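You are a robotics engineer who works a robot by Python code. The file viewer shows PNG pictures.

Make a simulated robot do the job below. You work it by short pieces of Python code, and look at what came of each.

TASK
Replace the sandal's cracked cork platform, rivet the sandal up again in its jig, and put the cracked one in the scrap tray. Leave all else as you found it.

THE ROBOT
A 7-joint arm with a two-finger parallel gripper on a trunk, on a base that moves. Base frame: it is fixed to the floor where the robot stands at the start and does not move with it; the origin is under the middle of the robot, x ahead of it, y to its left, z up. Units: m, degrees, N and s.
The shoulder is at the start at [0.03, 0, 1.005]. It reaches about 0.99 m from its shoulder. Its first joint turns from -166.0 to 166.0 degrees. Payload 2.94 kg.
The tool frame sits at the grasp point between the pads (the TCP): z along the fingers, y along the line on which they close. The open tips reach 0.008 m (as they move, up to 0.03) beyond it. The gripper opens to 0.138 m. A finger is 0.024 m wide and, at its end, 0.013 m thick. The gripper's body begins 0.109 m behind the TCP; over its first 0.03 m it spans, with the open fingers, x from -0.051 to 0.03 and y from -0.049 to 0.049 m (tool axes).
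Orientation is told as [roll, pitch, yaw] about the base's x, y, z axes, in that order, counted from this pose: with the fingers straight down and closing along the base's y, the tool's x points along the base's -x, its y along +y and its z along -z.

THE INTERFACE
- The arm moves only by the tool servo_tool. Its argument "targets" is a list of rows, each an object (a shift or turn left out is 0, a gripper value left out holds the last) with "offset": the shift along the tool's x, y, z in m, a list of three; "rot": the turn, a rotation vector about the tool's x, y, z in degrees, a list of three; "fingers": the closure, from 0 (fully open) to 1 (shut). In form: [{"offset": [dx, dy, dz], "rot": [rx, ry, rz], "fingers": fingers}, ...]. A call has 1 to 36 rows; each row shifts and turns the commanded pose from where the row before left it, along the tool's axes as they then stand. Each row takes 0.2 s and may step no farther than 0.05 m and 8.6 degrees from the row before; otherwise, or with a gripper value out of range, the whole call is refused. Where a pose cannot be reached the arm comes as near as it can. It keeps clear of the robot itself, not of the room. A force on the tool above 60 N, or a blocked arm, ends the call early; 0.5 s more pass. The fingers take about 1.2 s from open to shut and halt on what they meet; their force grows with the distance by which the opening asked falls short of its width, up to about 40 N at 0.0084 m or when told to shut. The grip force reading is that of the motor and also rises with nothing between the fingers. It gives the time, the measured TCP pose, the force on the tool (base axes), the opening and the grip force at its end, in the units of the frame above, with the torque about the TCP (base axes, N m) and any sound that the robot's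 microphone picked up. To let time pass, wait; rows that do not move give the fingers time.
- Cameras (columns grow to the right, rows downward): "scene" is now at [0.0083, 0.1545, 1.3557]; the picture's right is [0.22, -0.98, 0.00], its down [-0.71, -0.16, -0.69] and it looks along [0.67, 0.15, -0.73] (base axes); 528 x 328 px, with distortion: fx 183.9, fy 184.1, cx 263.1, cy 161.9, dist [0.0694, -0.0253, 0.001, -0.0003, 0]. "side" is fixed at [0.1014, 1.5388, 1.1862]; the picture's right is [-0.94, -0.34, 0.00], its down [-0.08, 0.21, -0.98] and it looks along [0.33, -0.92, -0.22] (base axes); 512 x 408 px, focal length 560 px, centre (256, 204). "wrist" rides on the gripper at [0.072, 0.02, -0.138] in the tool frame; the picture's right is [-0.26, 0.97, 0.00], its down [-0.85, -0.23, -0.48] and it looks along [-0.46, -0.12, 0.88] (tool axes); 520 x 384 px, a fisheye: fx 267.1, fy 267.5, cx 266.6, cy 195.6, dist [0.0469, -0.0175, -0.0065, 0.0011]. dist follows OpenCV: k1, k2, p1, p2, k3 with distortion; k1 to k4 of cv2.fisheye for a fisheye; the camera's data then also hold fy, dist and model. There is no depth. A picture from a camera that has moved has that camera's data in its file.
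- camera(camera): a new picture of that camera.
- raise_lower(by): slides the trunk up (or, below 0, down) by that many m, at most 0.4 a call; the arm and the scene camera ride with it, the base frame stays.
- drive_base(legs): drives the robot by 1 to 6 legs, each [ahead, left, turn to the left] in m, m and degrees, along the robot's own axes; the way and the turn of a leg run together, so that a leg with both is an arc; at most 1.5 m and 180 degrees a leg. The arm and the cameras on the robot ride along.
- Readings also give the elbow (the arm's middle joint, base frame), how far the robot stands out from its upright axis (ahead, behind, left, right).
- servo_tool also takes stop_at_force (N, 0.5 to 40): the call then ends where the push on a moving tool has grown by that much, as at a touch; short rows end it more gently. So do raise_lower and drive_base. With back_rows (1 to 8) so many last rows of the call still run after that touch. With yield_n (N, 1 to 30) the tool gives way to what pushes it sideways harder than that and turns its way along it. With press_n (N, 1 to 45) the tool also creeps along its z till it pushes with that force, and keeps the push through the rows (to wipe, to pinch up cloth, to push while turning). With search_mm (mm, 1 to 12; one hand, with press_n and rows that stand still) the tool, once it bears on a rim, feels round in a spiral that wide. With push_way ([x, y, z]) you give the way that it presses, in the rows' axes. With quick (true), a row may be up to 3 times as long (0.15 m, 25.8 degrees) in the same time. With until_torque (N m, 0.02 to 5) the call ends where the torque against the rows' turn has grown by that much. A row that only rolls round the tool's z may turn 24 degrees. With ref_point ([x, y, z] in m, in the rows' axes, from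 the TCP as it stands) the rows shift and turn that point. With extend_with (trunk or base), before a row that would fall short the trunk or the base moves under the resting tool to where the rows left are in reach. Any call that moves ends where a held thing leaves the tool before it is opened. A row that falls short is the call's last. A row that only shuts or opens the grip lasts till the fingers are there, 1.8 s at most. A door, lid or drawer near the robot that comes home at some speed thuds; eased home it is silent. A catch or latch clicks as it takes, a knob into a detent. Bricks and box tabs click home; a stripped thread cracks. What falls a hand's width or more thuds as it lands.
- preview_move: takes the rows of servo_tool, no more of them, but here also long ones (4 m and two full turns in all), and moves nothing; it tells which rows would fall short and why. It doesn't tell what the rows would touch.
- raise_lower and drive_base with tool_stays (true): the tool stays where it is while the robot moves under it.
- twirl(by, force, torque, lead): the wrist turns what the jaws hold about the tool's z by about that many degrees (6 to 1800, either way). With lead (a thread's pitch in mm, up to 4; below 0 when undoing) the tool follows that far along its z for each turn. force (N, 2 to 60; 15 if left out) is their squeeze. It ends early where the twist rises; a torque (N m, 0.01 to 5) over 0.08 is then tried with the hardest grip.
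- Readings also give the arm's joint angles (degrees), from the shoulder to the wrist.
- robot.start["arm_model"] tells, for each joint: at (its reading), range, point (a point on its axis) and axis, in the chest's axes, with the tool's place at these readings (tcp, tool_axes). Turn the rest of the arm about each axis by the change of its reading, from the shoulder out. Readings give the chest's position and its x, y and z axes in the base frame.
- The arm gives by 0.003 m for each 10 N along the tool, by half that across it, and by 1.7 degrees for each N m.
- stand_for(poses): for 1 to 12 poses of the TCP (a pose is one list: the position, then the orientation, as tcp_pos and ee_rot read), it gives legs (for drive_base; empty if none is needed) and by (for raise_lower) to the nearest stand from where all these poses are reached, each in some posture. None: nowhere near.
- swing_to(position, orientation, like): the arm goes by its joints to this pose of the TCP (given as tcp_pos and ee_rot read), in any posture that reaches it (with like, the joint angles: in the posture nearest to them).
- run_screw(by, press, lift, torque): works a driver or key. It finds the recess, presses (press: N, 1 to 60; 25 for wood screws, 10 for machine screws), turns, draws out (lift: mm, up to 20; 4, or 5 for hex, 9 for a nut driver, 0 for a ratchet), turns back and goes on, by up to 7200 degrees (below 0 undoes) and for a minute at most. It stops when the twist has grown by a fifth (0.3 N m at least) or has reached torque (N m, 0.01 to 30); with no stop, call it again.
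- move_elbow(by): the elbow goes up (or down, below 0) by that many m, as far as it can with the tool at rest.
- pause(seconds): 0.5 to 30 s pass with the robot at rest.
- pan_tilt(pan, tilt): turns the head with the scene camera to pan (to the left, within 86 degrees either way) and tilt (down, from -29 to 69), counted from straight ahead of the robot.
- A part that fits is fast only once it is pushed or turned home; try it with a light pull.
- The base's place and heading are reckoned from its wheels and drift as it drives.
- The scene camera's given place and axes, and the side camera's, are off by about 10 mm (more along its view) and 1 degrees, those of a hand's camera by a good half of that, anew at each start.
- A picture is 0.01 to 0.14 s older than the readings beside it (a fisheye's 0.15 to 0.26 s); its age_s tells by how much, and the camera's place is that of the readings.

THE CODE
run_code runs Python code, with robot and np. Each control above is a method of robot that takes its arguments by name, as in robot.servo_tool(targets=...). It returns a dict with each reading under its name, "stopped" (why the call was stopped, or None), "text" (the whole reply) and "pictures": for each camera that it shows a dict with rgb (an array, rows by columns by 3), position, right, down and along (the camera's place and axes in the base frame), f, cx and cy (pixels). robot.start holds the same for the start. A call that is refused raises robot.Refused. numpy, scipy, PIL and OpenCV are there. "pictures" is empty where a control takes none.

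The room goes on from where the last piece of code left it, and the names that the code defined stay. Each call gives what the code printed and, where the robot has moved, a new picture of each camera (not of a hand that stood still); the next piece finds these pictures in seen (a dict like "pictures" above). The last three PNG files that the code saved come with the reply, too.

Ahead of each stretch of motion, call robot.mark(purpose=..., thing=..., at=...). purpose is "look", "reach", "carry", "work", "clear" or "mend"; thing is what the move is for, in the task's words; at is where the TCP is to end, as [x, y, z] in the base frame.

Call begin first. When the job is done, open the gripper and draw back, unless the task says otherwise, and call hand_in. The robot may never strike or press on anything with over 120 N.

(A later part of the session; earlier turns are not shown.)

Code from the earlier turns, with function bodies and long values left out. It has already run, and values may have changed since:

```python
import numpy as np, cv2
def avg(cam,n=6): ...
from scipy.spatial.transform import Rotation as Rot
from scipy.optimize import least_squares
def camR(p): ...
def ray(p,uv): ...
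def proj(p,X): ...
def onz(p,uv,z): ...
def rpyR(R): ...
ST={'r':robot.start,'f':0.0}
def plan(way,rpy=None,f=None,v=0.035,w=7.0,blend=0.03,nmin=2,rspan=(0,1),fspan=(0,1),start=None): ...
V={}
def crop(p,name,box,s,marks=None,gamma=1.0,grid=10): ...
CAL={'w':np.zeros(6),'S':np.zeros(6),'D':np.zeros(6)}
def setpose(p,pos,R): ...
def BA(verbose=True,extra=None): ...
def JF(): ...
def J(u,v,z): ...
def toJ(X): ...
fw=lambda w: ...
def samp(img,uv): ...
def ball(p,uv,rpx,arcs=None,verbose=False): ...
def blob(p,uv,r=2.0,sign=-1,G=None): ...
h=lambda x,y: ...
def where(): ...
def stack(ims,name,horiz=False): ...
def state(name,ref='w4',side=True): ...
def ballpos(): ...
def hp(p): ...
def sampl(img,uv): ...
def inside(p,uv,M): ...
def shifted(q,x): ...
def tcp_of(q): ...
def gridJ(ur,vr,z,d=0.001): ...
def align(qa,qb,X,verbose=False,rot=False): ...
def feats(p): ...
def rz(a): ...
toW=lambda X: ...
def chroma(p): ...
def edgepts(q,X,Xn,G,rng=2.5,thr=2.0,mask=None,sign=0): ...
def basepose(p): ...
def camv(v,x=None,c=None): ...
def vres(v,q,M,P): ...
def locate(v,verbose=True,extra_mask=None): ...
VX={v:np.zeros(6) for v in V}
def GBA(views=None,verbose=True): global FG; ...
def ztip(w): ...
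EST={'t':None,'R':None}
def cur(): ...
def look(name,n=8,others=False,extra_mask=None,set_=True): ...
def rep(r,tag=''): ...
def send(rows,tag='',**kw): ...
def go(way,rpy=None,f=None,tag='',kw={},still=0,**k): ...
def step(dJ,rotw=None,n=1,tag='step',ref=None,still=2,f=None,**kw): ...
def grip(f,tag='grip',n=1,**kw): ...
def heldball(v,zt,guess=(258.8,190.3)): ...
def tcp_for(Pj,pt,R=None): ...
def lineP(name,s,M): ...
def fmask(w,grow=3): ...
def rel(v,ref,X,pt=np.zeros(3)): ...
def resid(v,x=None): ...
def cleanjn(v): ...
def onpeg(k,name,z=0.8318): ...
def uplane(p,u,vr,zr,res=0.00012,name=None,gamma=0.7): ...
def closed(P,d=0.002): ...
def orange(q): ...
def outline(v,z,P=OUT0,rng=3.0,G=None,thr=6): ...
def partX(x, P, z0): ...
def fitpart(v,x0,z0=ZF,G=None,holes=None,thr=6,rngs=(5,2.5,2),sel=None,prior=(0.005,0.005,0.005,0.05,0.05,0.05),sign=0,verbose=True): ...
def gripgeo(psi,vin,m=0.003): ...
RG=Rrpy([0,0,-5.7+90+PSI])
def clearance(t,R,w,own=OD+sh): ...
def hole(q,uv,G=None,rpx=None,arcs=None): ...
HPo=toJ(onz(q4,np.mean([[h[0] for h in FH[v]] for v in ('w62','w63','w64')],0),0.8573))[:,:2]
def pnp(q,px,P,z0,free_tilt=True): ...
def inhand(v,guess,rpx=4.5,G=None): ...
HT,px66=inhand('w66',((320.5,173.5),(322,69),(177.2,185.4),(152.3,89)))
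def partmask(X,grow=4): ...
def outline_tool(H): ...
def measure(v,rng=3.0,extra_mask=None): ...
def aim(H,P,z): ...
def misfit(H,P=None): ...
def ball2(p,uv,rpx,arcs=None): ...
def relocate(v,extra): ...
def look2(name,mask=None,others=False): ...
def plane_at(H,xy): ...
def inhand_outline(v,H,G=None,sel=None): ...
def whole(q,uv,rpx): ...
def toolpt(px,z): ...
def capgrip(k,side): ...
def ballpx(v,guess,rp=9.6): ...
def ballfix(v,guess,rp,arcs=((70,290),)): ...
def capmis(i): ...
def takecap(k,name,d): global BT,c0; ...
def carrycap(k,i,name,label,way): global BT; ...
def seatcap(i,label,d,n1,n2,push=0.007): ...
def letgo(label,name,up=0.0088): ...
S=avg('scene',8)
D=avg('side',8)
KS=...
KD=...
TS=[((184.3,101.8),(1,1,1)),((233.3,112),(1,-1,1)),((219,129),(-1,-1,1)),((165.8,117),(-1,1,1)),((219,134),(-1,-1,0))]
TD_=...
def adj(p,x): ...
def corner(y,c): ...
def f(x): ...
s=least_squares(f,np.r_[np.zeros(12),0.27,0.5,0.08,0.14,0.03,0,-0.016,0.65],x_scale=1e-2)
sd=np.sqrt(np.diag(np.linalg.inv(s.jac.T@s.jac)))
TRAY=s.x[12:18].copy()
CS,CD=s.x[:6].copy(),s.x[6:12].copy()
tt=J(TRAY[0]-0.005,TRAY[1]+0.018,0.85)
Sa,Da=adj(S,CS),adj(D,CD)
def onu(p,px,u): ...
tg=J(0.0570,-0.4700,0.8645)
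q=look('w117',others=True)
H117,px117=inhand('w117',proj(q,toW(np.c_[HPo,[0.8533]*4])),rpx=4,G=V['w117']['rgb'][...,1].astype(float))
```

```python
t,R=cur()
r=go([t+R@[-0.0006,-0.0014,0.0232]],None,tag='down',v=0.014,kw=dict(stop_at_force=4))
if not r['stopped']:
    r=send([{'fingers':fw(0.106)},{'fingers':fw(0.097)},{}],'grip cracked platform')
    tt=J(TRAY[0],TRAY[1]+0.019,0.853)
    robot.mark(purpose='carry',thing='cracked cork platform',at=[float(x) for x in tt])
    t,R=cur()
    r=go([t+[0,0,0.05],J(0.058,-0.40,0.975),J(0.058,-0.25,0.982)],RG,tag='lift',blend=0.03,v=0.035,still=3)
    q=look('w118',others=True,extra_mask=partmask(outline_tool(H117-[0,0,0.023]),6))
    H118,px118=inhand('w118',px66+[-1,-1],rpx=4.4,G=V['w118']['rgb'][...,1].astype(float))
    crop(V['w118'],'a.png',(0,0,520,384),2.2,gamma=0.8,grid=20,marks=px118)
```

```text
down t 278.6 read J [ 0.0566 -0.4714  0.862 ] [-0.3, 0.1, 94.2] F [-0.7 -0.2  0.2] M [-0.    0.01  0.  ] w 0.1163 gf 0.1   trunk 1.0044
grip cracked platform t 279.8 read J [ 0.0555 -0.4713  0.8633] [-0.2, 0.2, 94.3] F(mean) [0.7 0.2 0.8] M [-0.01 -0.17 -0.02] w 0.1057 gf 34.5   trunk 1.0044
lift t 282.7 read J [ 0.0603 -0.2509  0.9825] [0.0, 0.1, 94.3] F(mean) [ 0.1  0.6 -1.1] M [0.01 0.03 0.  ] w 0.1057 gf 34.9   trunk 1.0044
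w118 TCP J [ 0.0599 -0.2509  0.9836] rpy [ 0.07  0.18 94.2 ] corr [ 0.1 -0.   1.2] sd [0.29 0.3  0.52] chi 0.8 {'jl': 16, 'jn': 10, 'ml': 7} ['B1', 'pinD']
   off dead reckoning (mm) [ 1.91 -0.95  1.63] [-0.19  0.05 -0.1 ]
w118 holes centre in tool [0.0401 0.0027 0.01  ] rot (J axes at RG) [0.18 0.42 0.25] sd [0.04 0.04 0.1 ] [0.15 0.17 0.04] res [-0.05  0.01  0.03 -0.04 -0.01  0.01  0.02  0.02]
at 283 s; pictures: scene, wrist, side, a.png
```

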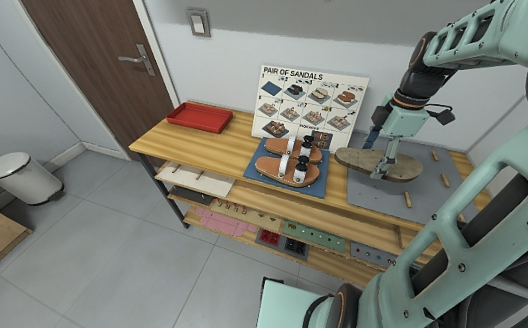

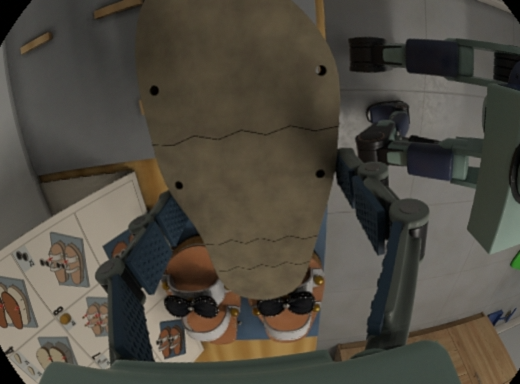

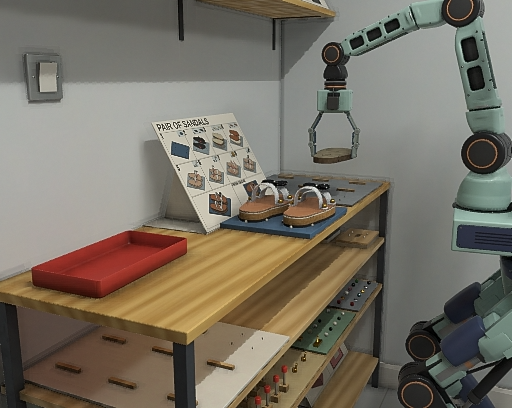

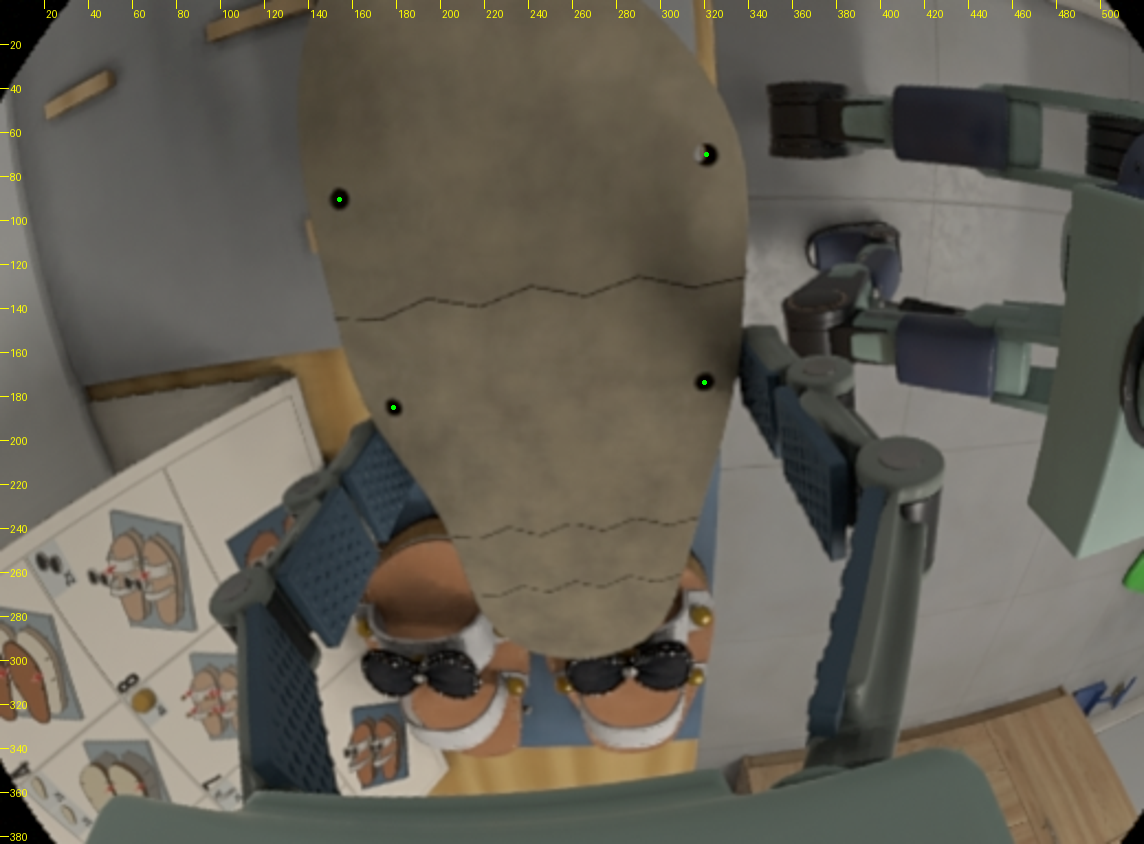

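```python
q=camv('w118')
for nm,px in (('green',(513,262)),('green2',(519,254)),('blue',(490,318)),('cabinet foot l',(337,345)),('cabinet foot r',(483,313))): print(nm,onz(q,np.array(px,float),0.0)[0].round(2),onz(q,np.array(px,float),0.3)[0].round(2))
def footprint(dx,dy):
    c=[(-.283,-.283),(.283,-.283),(.283,.283),(-.283,.283),(-.283,-.283)]; return np.array([np.r_[np.array(a)+(np.array(b)-a)*s_+[dx,dy],0] for a,b in zip(c,c[1:]) for s_ in np.linspace(0,1,15)])
Fp=footprint(0.06,0.60)
crop(V['w118'],'a.png',(300,100,520,384),4,gamma=0.8,grid=20,marks=proj(q,Fp))
crop(V['w118']['S'],'b.png',(0,0,528,328),2.2,gamma=0.8,grid=0,marks=proj(adj(V['w118']['S'],CS),Fp[(Fp[:,0]>-0.1)]))
crop(V['w60'],'c.png',(300,100,520,384),4,gamma=0.8,grid=20,marks=proj(camv('w60'),Fp))
```

```text
green [-1.36  1.41  0.  ] [-0.88  0.99  0.3 ]
green2 [-1.4   1.34  0.  ] [-0.91  0.94  0.3 ]
blue [-1.46  2.25  0.  ] [-0.96  1.6   0.3 ]
cabinet foot l [0.22 1.9  0.  ] [0.27 1.35 0.3 ]
cabinet foot r [-1.28  2.07  0.  ] [-0.82  1.47  0.3 ]
at 283 s; pictures: a.png, b.png, c.png
```

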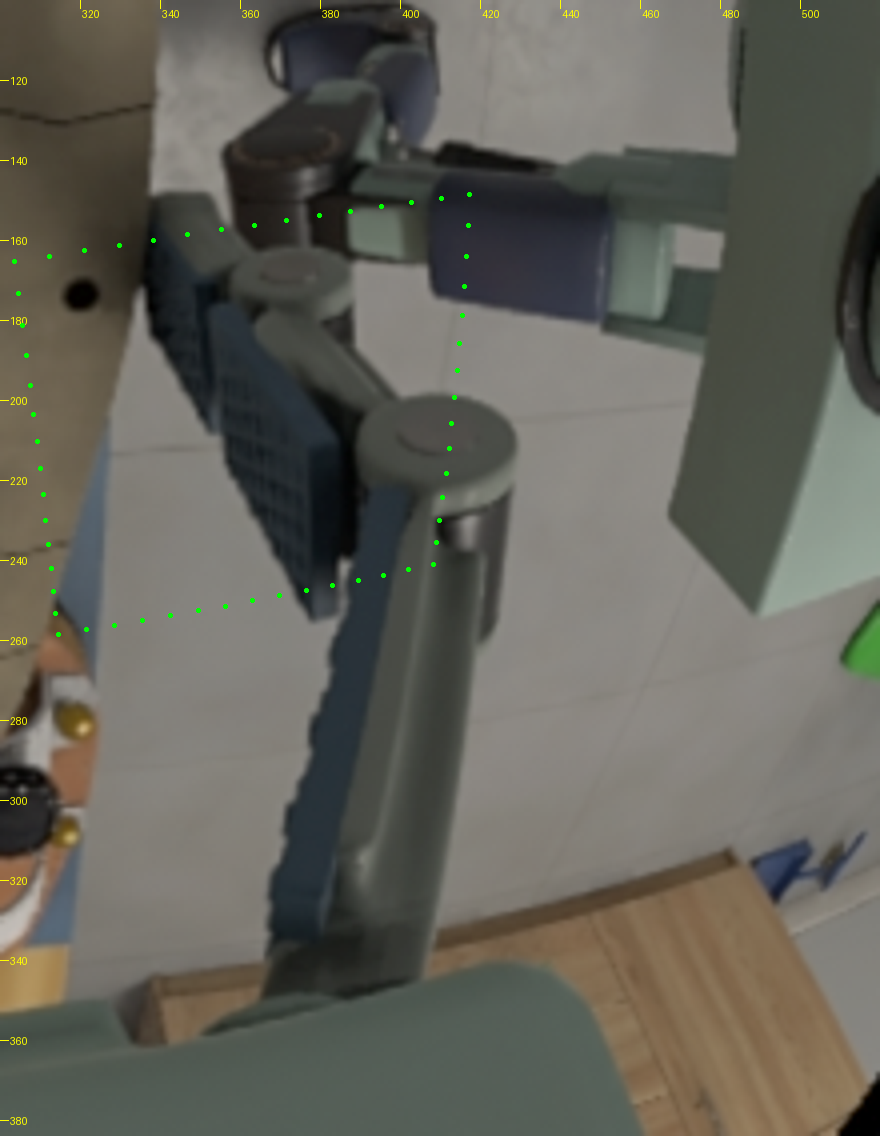

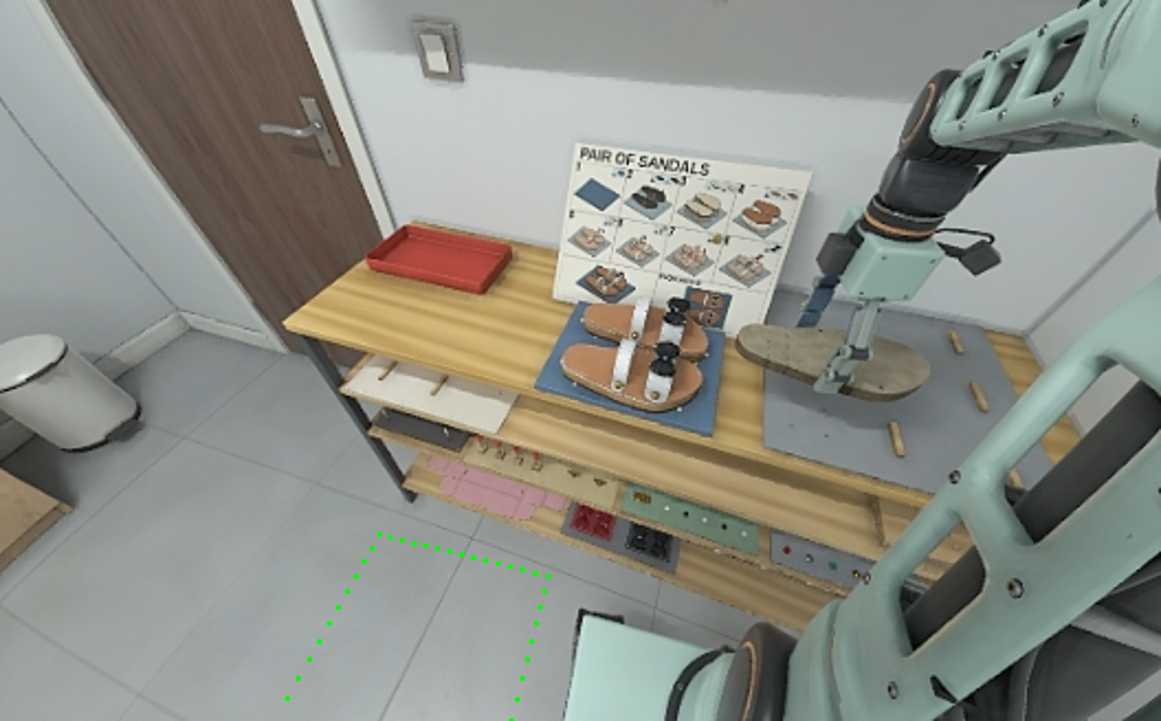

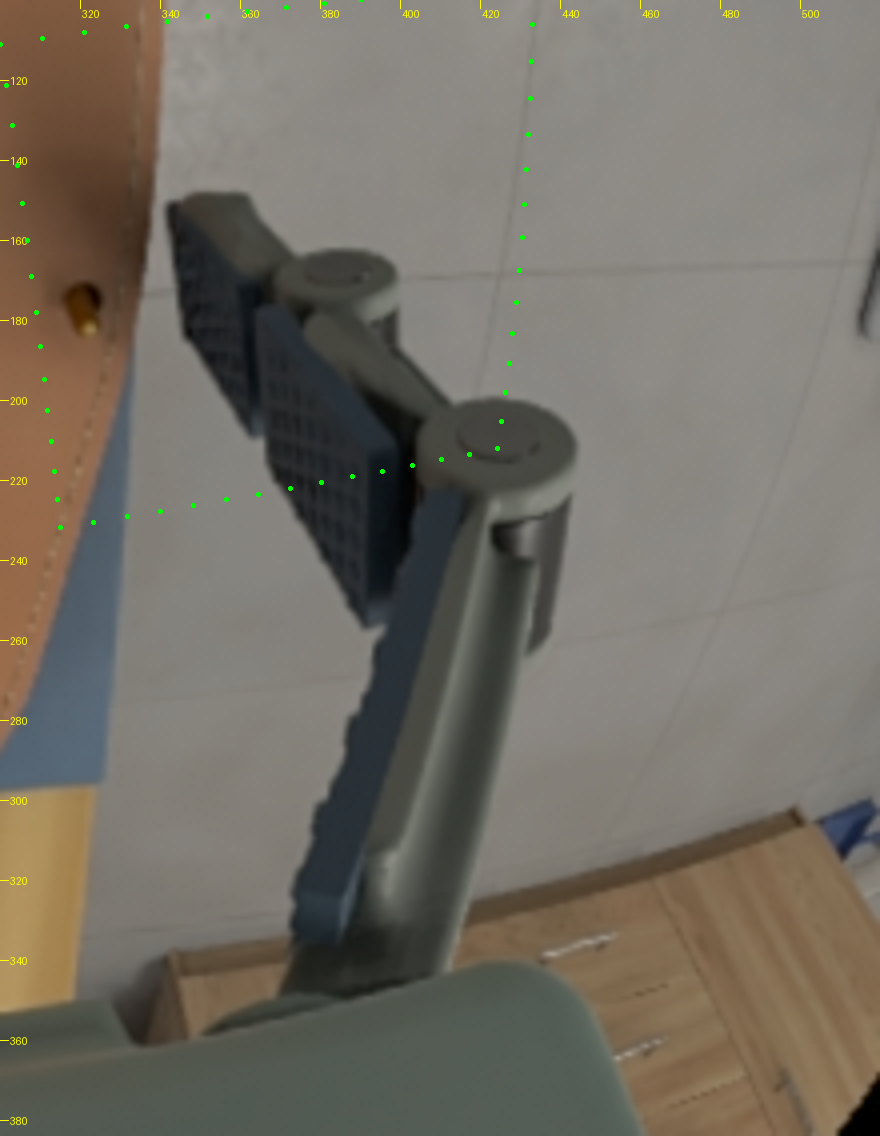

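```python
r=robot.drive_base(legs=[[0.06,0.60,0.0]]); rep(r,'drive'); print(r['text'])
p=avg('wrist',8); p['r']={k:v for k,v in r.items() if k!='pictures'}; V['w119']=p; VX.pop('w119',None); p['S']=avg('scene',4); p['D']=avg('side',4)
EST['t'],EST['R']=basepose(p); print(toJ(EST['t']),rpyR(EST['R']))
q=camv('w119')
def trayline(y,z=None,n=12):
    C=[corner(y,(a,b,1)) for a,b in ((1,1),(1,-1),(-1,-1),(-1,1),(1,1))]; X=np.array([a+(b-a)*s_ for a,b in zip(C,C[1:]) for s_ in np.linspace(0,1,n)])
    if z is not None: X[:,2]=z
    return toW(X)
crop(p,'a.png',(0,0,520,384),2.4,gamma=0.8,grid=20,marks=proj(q,trayline(TRAY)))
crop(p['S'],'b.png',(150,60,450,260),4,gamma=0.8,grid=0,marks=proj(adj(p['S'],CS),trayline(TRAY)))
```

```text
drive t 288.6 read J [0.0619 0.3777 0.984 ] [0.0, 0.1, 94.5] F [ 0.1  0.4 -0.6] M [ 0.02 -0.03  0.01] w 0.1057 gf 34.8   trunk 1.005
time_s: 288.6
tcp_pos: [0.5101, 0.5457, 0.984]
ee_rot: [0.0, 0.1, 94.5]
wrist_force: [0.1, 0.4, -0.6]
moment: [0.02, -0.03, 0.01]
grip_width: 0.1057
grasp_force: 34.8
joint angles: [15.9, 8.4, 5.7, 104.0, -1.0, 67.6, -104.2]
elbow: [0.1769, 0.6007, 1.3548]
trunk travel left (down, up): [-0.225, 0.228]
robot x, y, heading: [0.0635, 0.6226, 0.0]
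stands out: [0.522, 0.283, 0.283, 0.283]
chest position: [0.0635, 0.6224, 1.005]
chest axes: [[1.0, 0.0047, -0.0001], [-0.0047, 1.0, 0.0002], [0.0001, -0.0002, 1.0]]
head pan, tilt: [12.4, 46.6]
[0.0619 0.3779 0.9837] [ 0.0221  0.2365 94.5095]
at 289 s; pictures: scene, wrist, side, a.png, b.png
```

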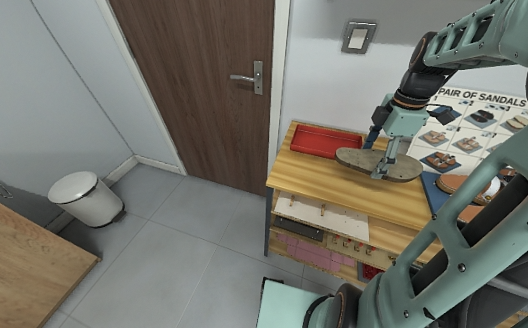

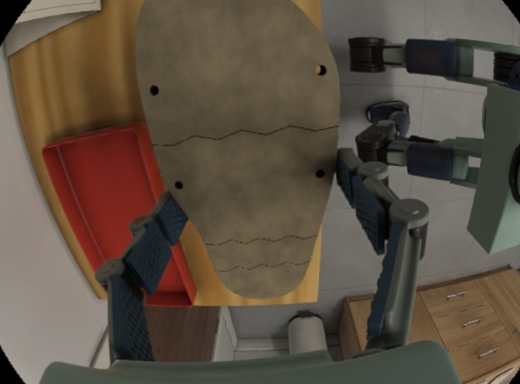

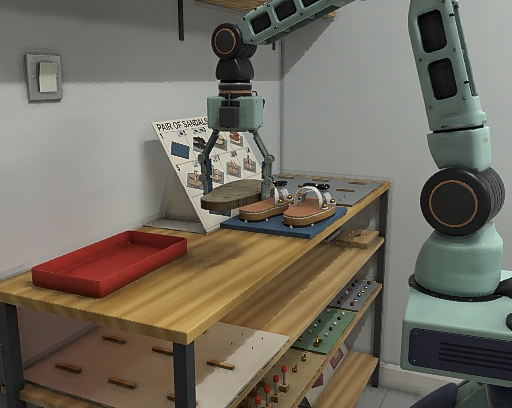

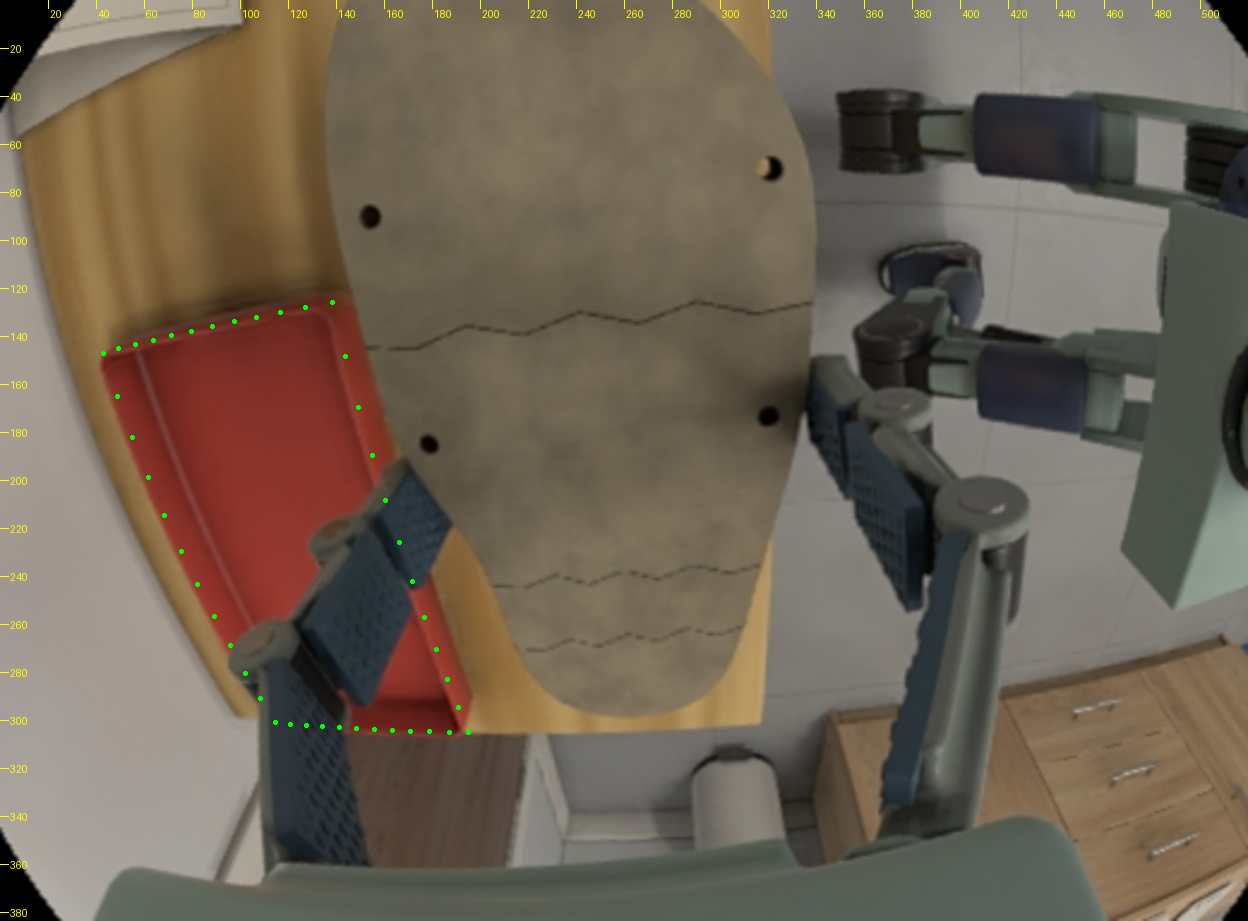

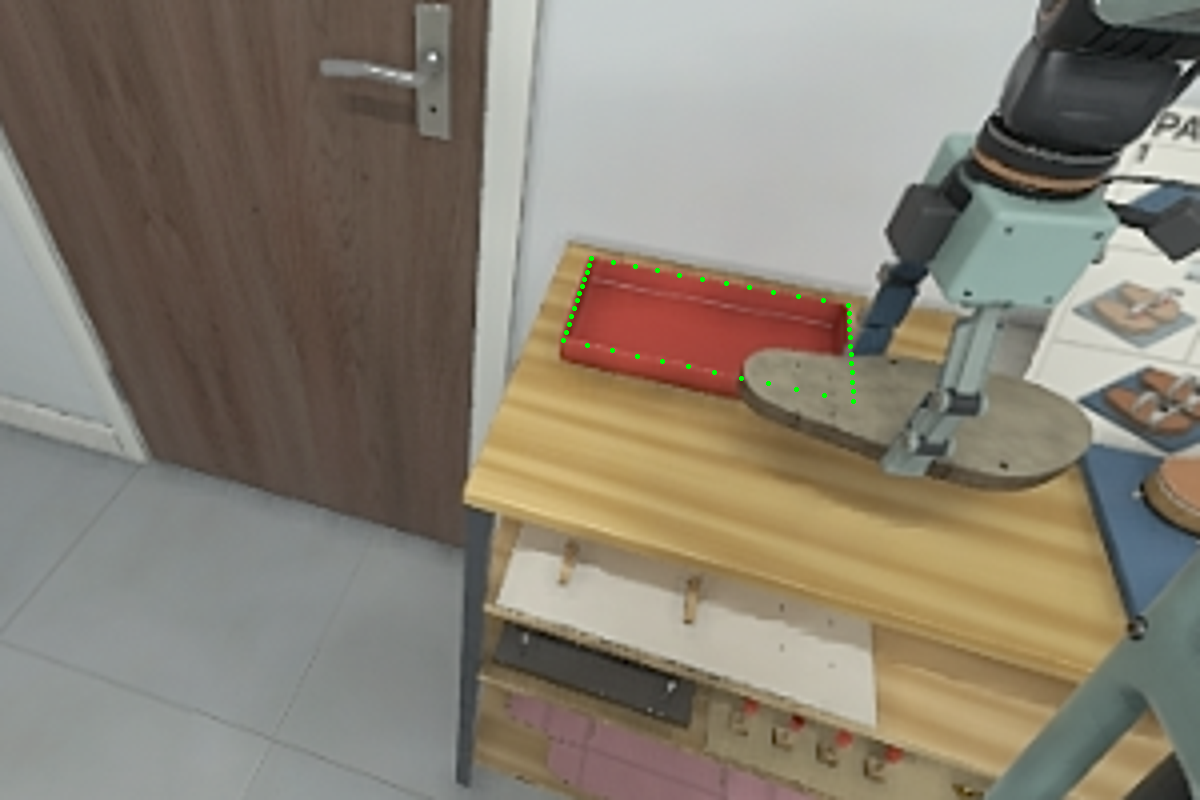

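```python
tt=J(TRAY[0]-0.001,TRAY[1]+0.018,0.897)
rows=plan([tt+[0,0,0.04],tt],RG,blend=0.03,v=0.035); pv=robot.preview_move(targets=rows); print(pv['text'])
if 'every row is in reach' in pv['text']:
    r=send(rows+[{}]*3,'over tray')
    def look0(name):
        p=avg('wrist',8); p['r']={k:v for k,v in ST['r'].items() if k!='pictures'}; V[name]=p; VX.pop(name,None); p['S']=avg('scene',4); p['D']=avg('side',4); EST['t'],EST['R']=basepose(p); print(name,toJ(EST['t']),rpyR(EST['R']).round(2)); return camv(name)
    q=look0('w120')
    crop(q,'a.png',(0,0,520,384),2.6,gamma=0.8,grid=20,marks=proj(q,trayline(TRAY,n=24)))
    crop(V['w120']['D'],'c.png',(10,170,230,310),6,gamma=0.8,grid=0)
```

```text
every row is in reach
over tray t 291.3 read J [0.2674 0.5114 0.897 ] [0.0, 0.1, 94.5] F(mean) [-0.   0.1 -1.2] M [ 0.01 -0.01 -0.01] w 0.1057 gf 34.7   trunk 1.005
w120 [0.2668 0.5118 0.8964] [ 0.    0.15 94.47]
at 291 s; pictures: scene, wrist, side, a.png, c.png
```

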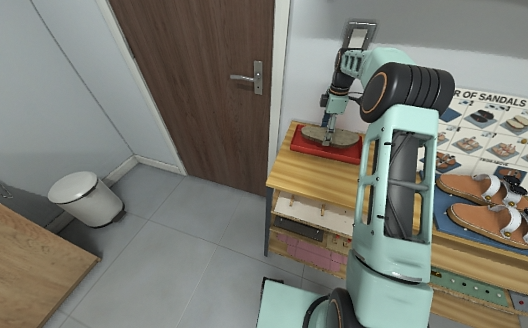

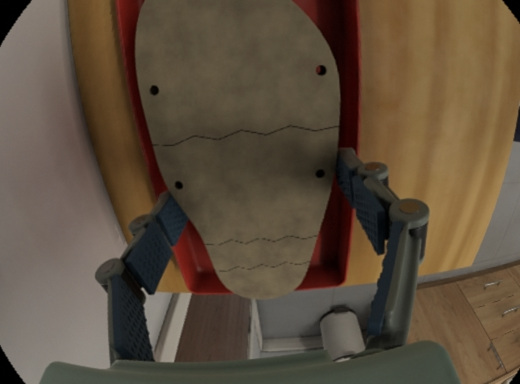

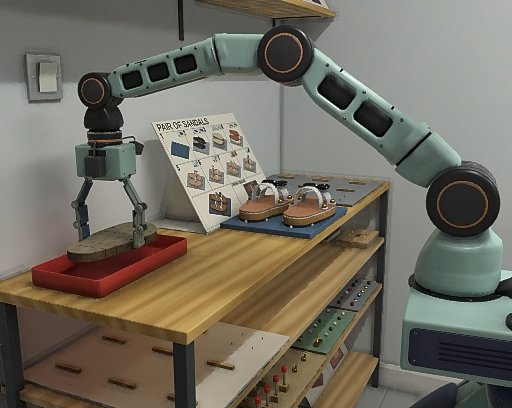

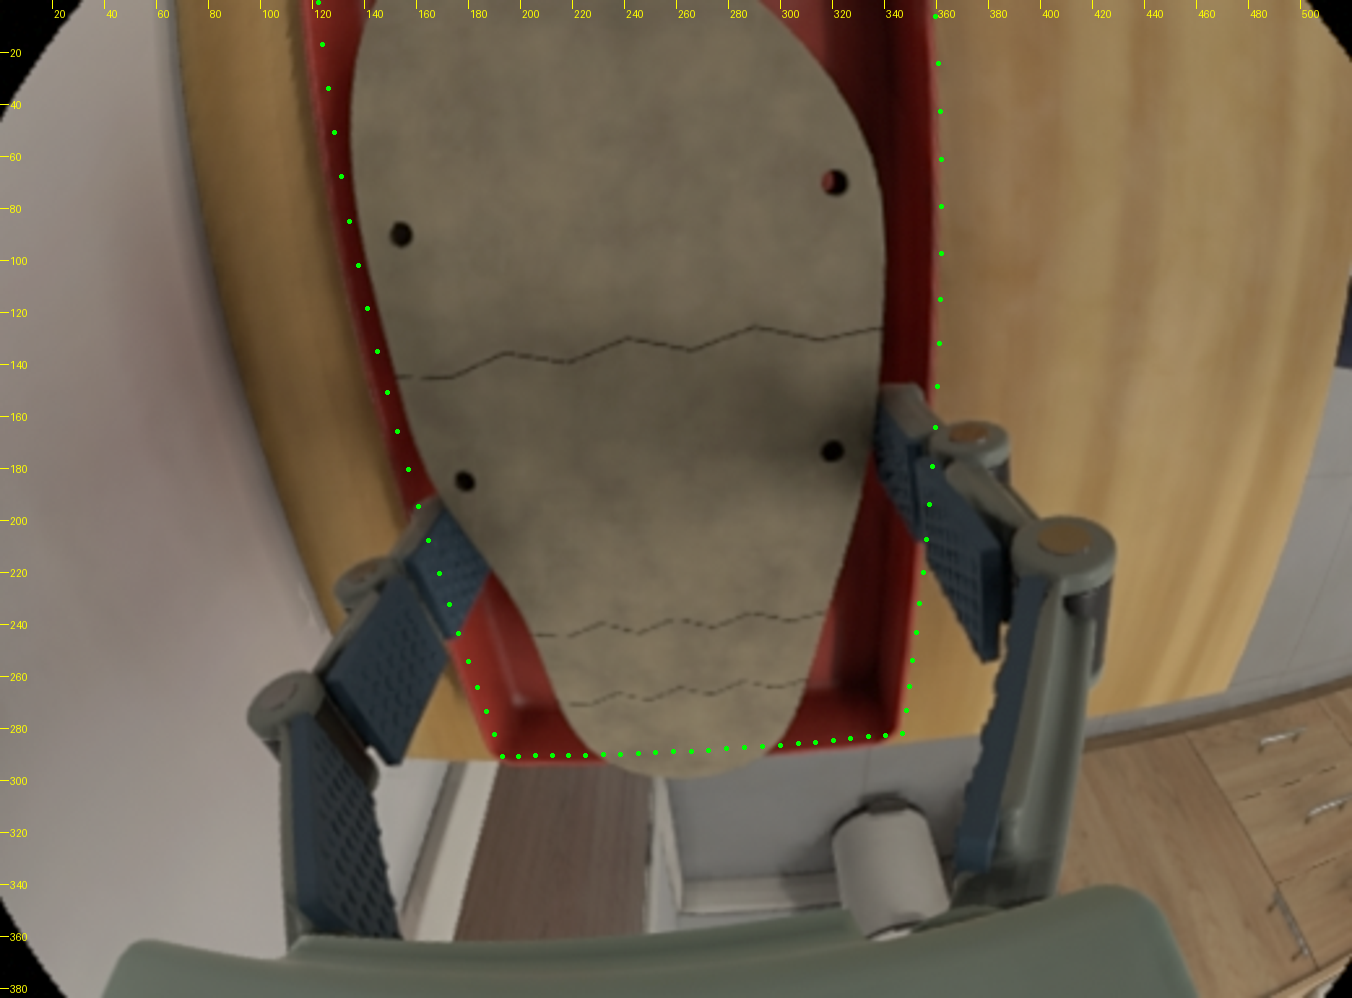

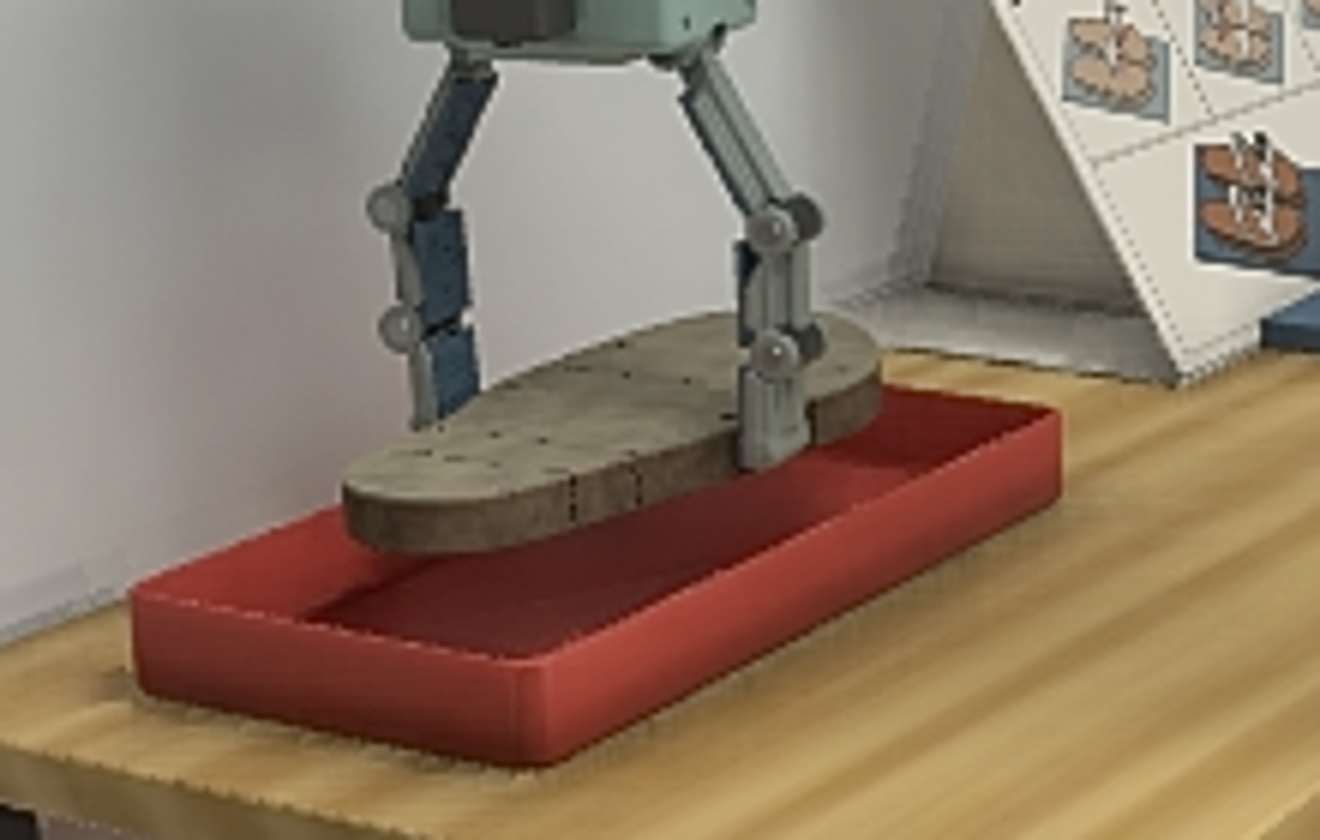

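```python
t,R=cur()
r=go([t+JF()@[0.0028,0.001,-0.010],t+JF()@[0.0028,0.001,-0.048]],None,tag='into tray',v=0.005,blend=0.003,kw=dict(stop_at_force=2.5))
q=look0('w121')
crop(q,'a.png',(60,0,460,360),3,gamma=0.7,grid=20)
crop(V['w121']['D'],'c.png',(10,170,230,310),6,gamma=0.8,grid=0)
```

```text
into tray t 294.4 read J [0.2694 0.512  0.8517] [-0.1, 0.2, 94.5] F [ 0.9 -0.3  1.7] M [-0.05 -0.08 -0.04] w 0.1057 gf 35.0 STOP: stopped in row 12: the force on the tool changed by as much as was asked; the commanded pose now lies on the row's line, as far along as the tool got  trunk 1.005
w121 [0.269  0.5126 0.8516] [-0.06  0.24 94.54]
at 294 s; pictures: scene, wrist, side, a.png, c.png
```

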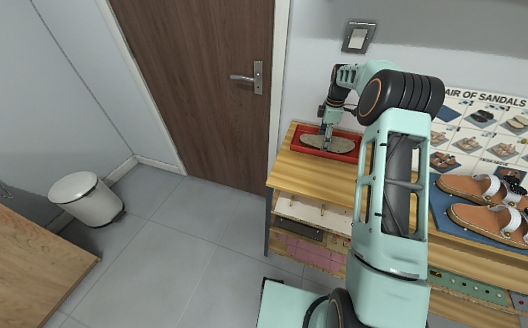

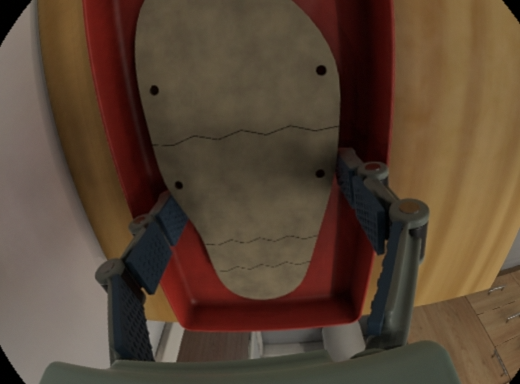

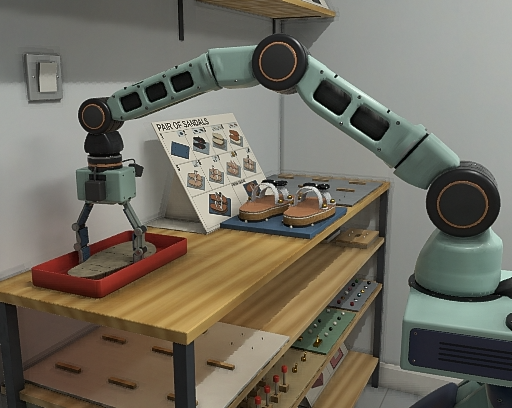

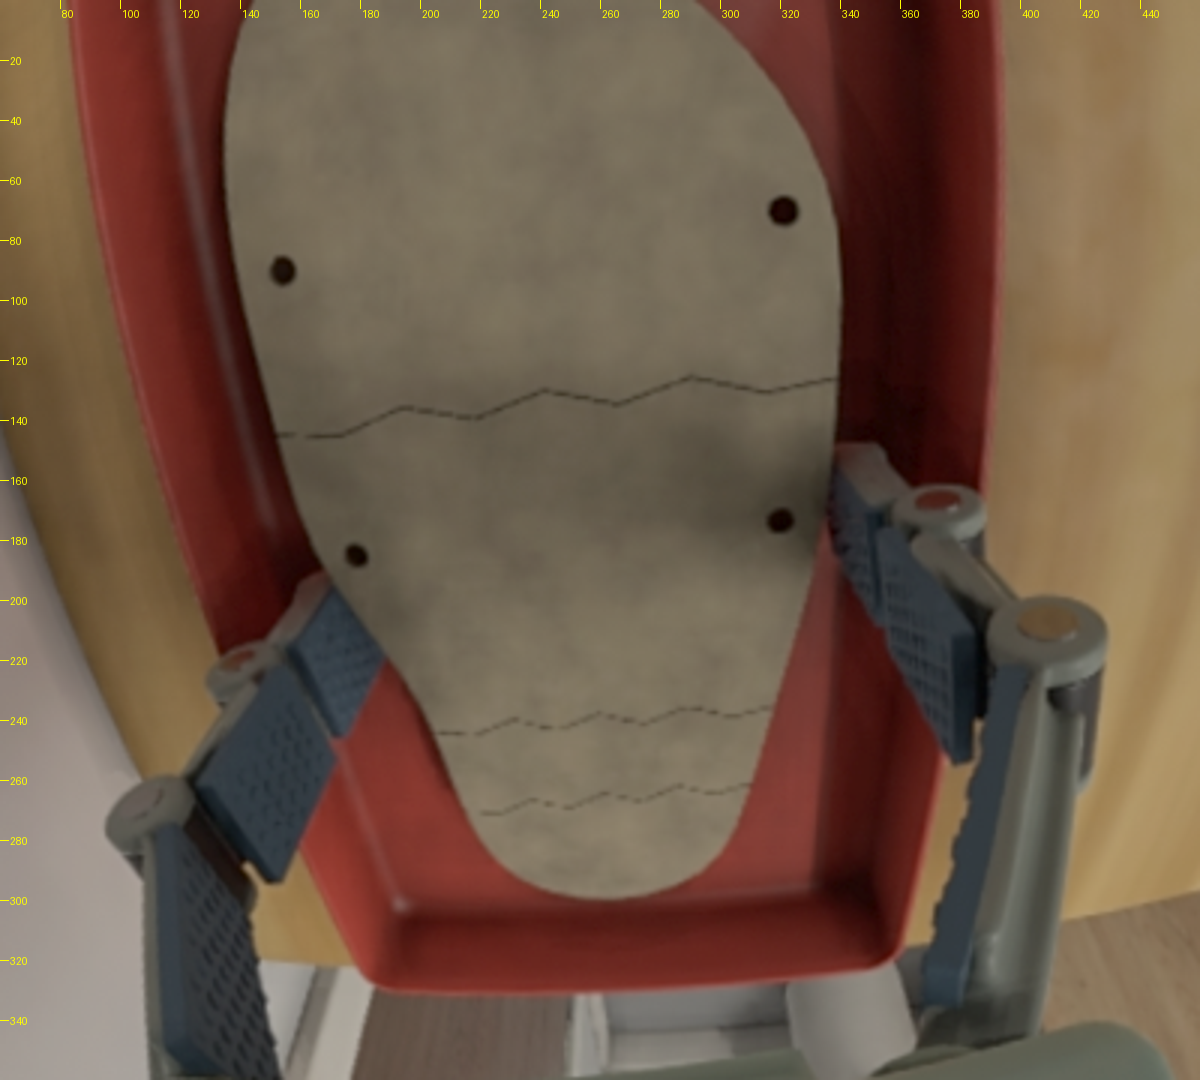

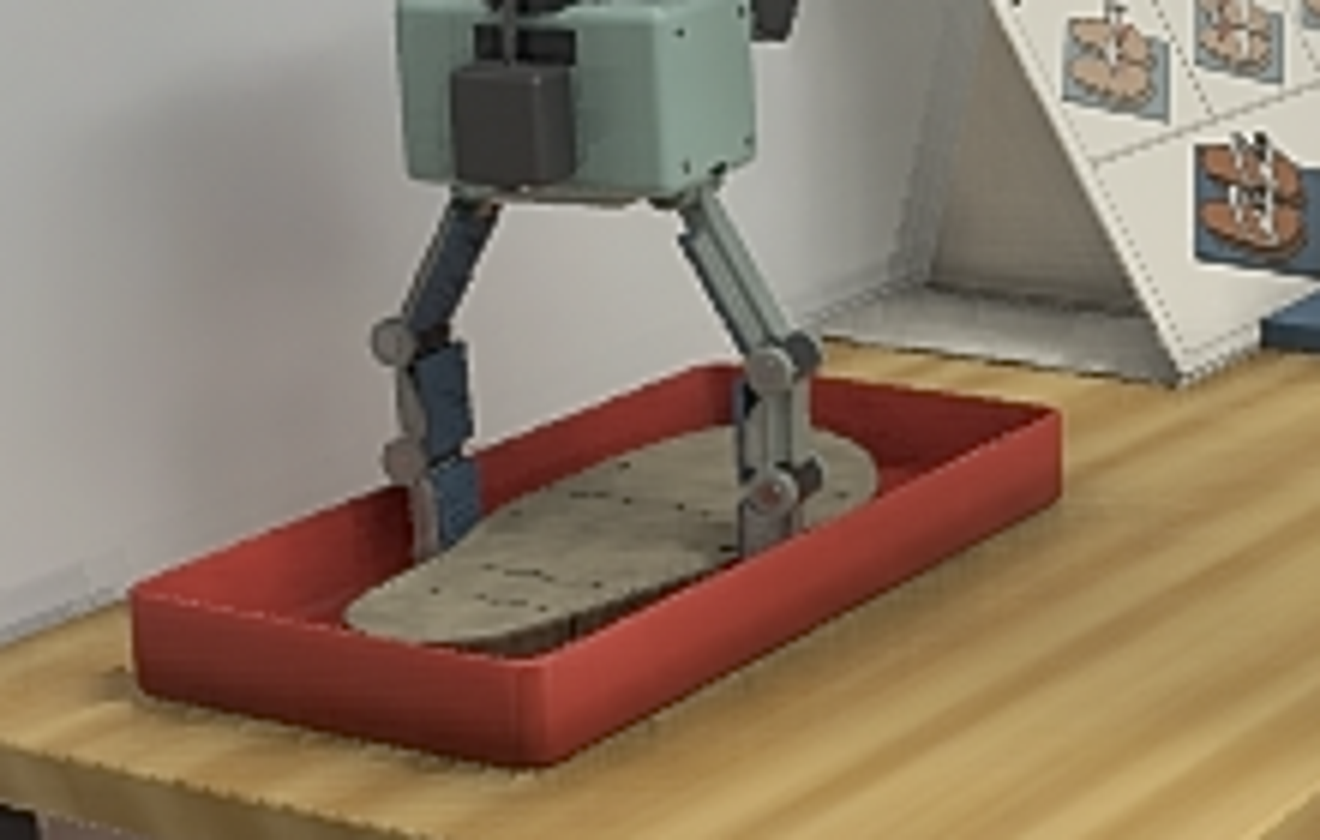

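```python
t,R=cur(); end=J(0.09,0.49,0.98)
robot.mark(purpose='clear',thing='cracked cork platform in the scrap tray',at=[float(x) for x in end])
r=grip(fw(0.1115),'release')
r=go([t+[0,0,0.085],end],None,0.0,tag='draw back',blend=0.03,v=0.035,fspan=(0.3,0.9),still=3)
q=look0('w122')
D2=avg('side',8); S2=avg('scene',6)
crop(D2,'a.png',(0,150,400,320),3.6,gamma=0.8,grid=0)
crop(S2,'b.png',(270,70,528,260),5,gamma=0.8,grid=0)
D0=robot.start['pictures']['side']
stack([crop(D0,None,(220,165,400,240),7.5,gamma=0.7,grid=0),crop(D2,None,(220,165,400,240),7.5,gamma=0.7,grid=0)],'c.png')
```

```text
release t 295.1 read J [0.2694 0.512  0.8517] [0.0, -0.3, 94.5] F(mean) [-0.1  0.3 -0. ] M [0.02 0.03 0.  ] w 0.1115 gf 0.7   trunk 1.005
draw back t 297.7 read J [0.0893 0.4888 0.9764] [-0.1, 0.1, 94.5] F(mean) [-0. -0.  0.] M [ 0.01 -0.02 -0.01] w 0.1371 gf 0.1   trunk 1.005
w122 [0.0895 0.4892 0.9771] [-0.   -0.08 94.49]
at 298 s; pictures: scene, wrist, side, a.png, b.png, c.png
```

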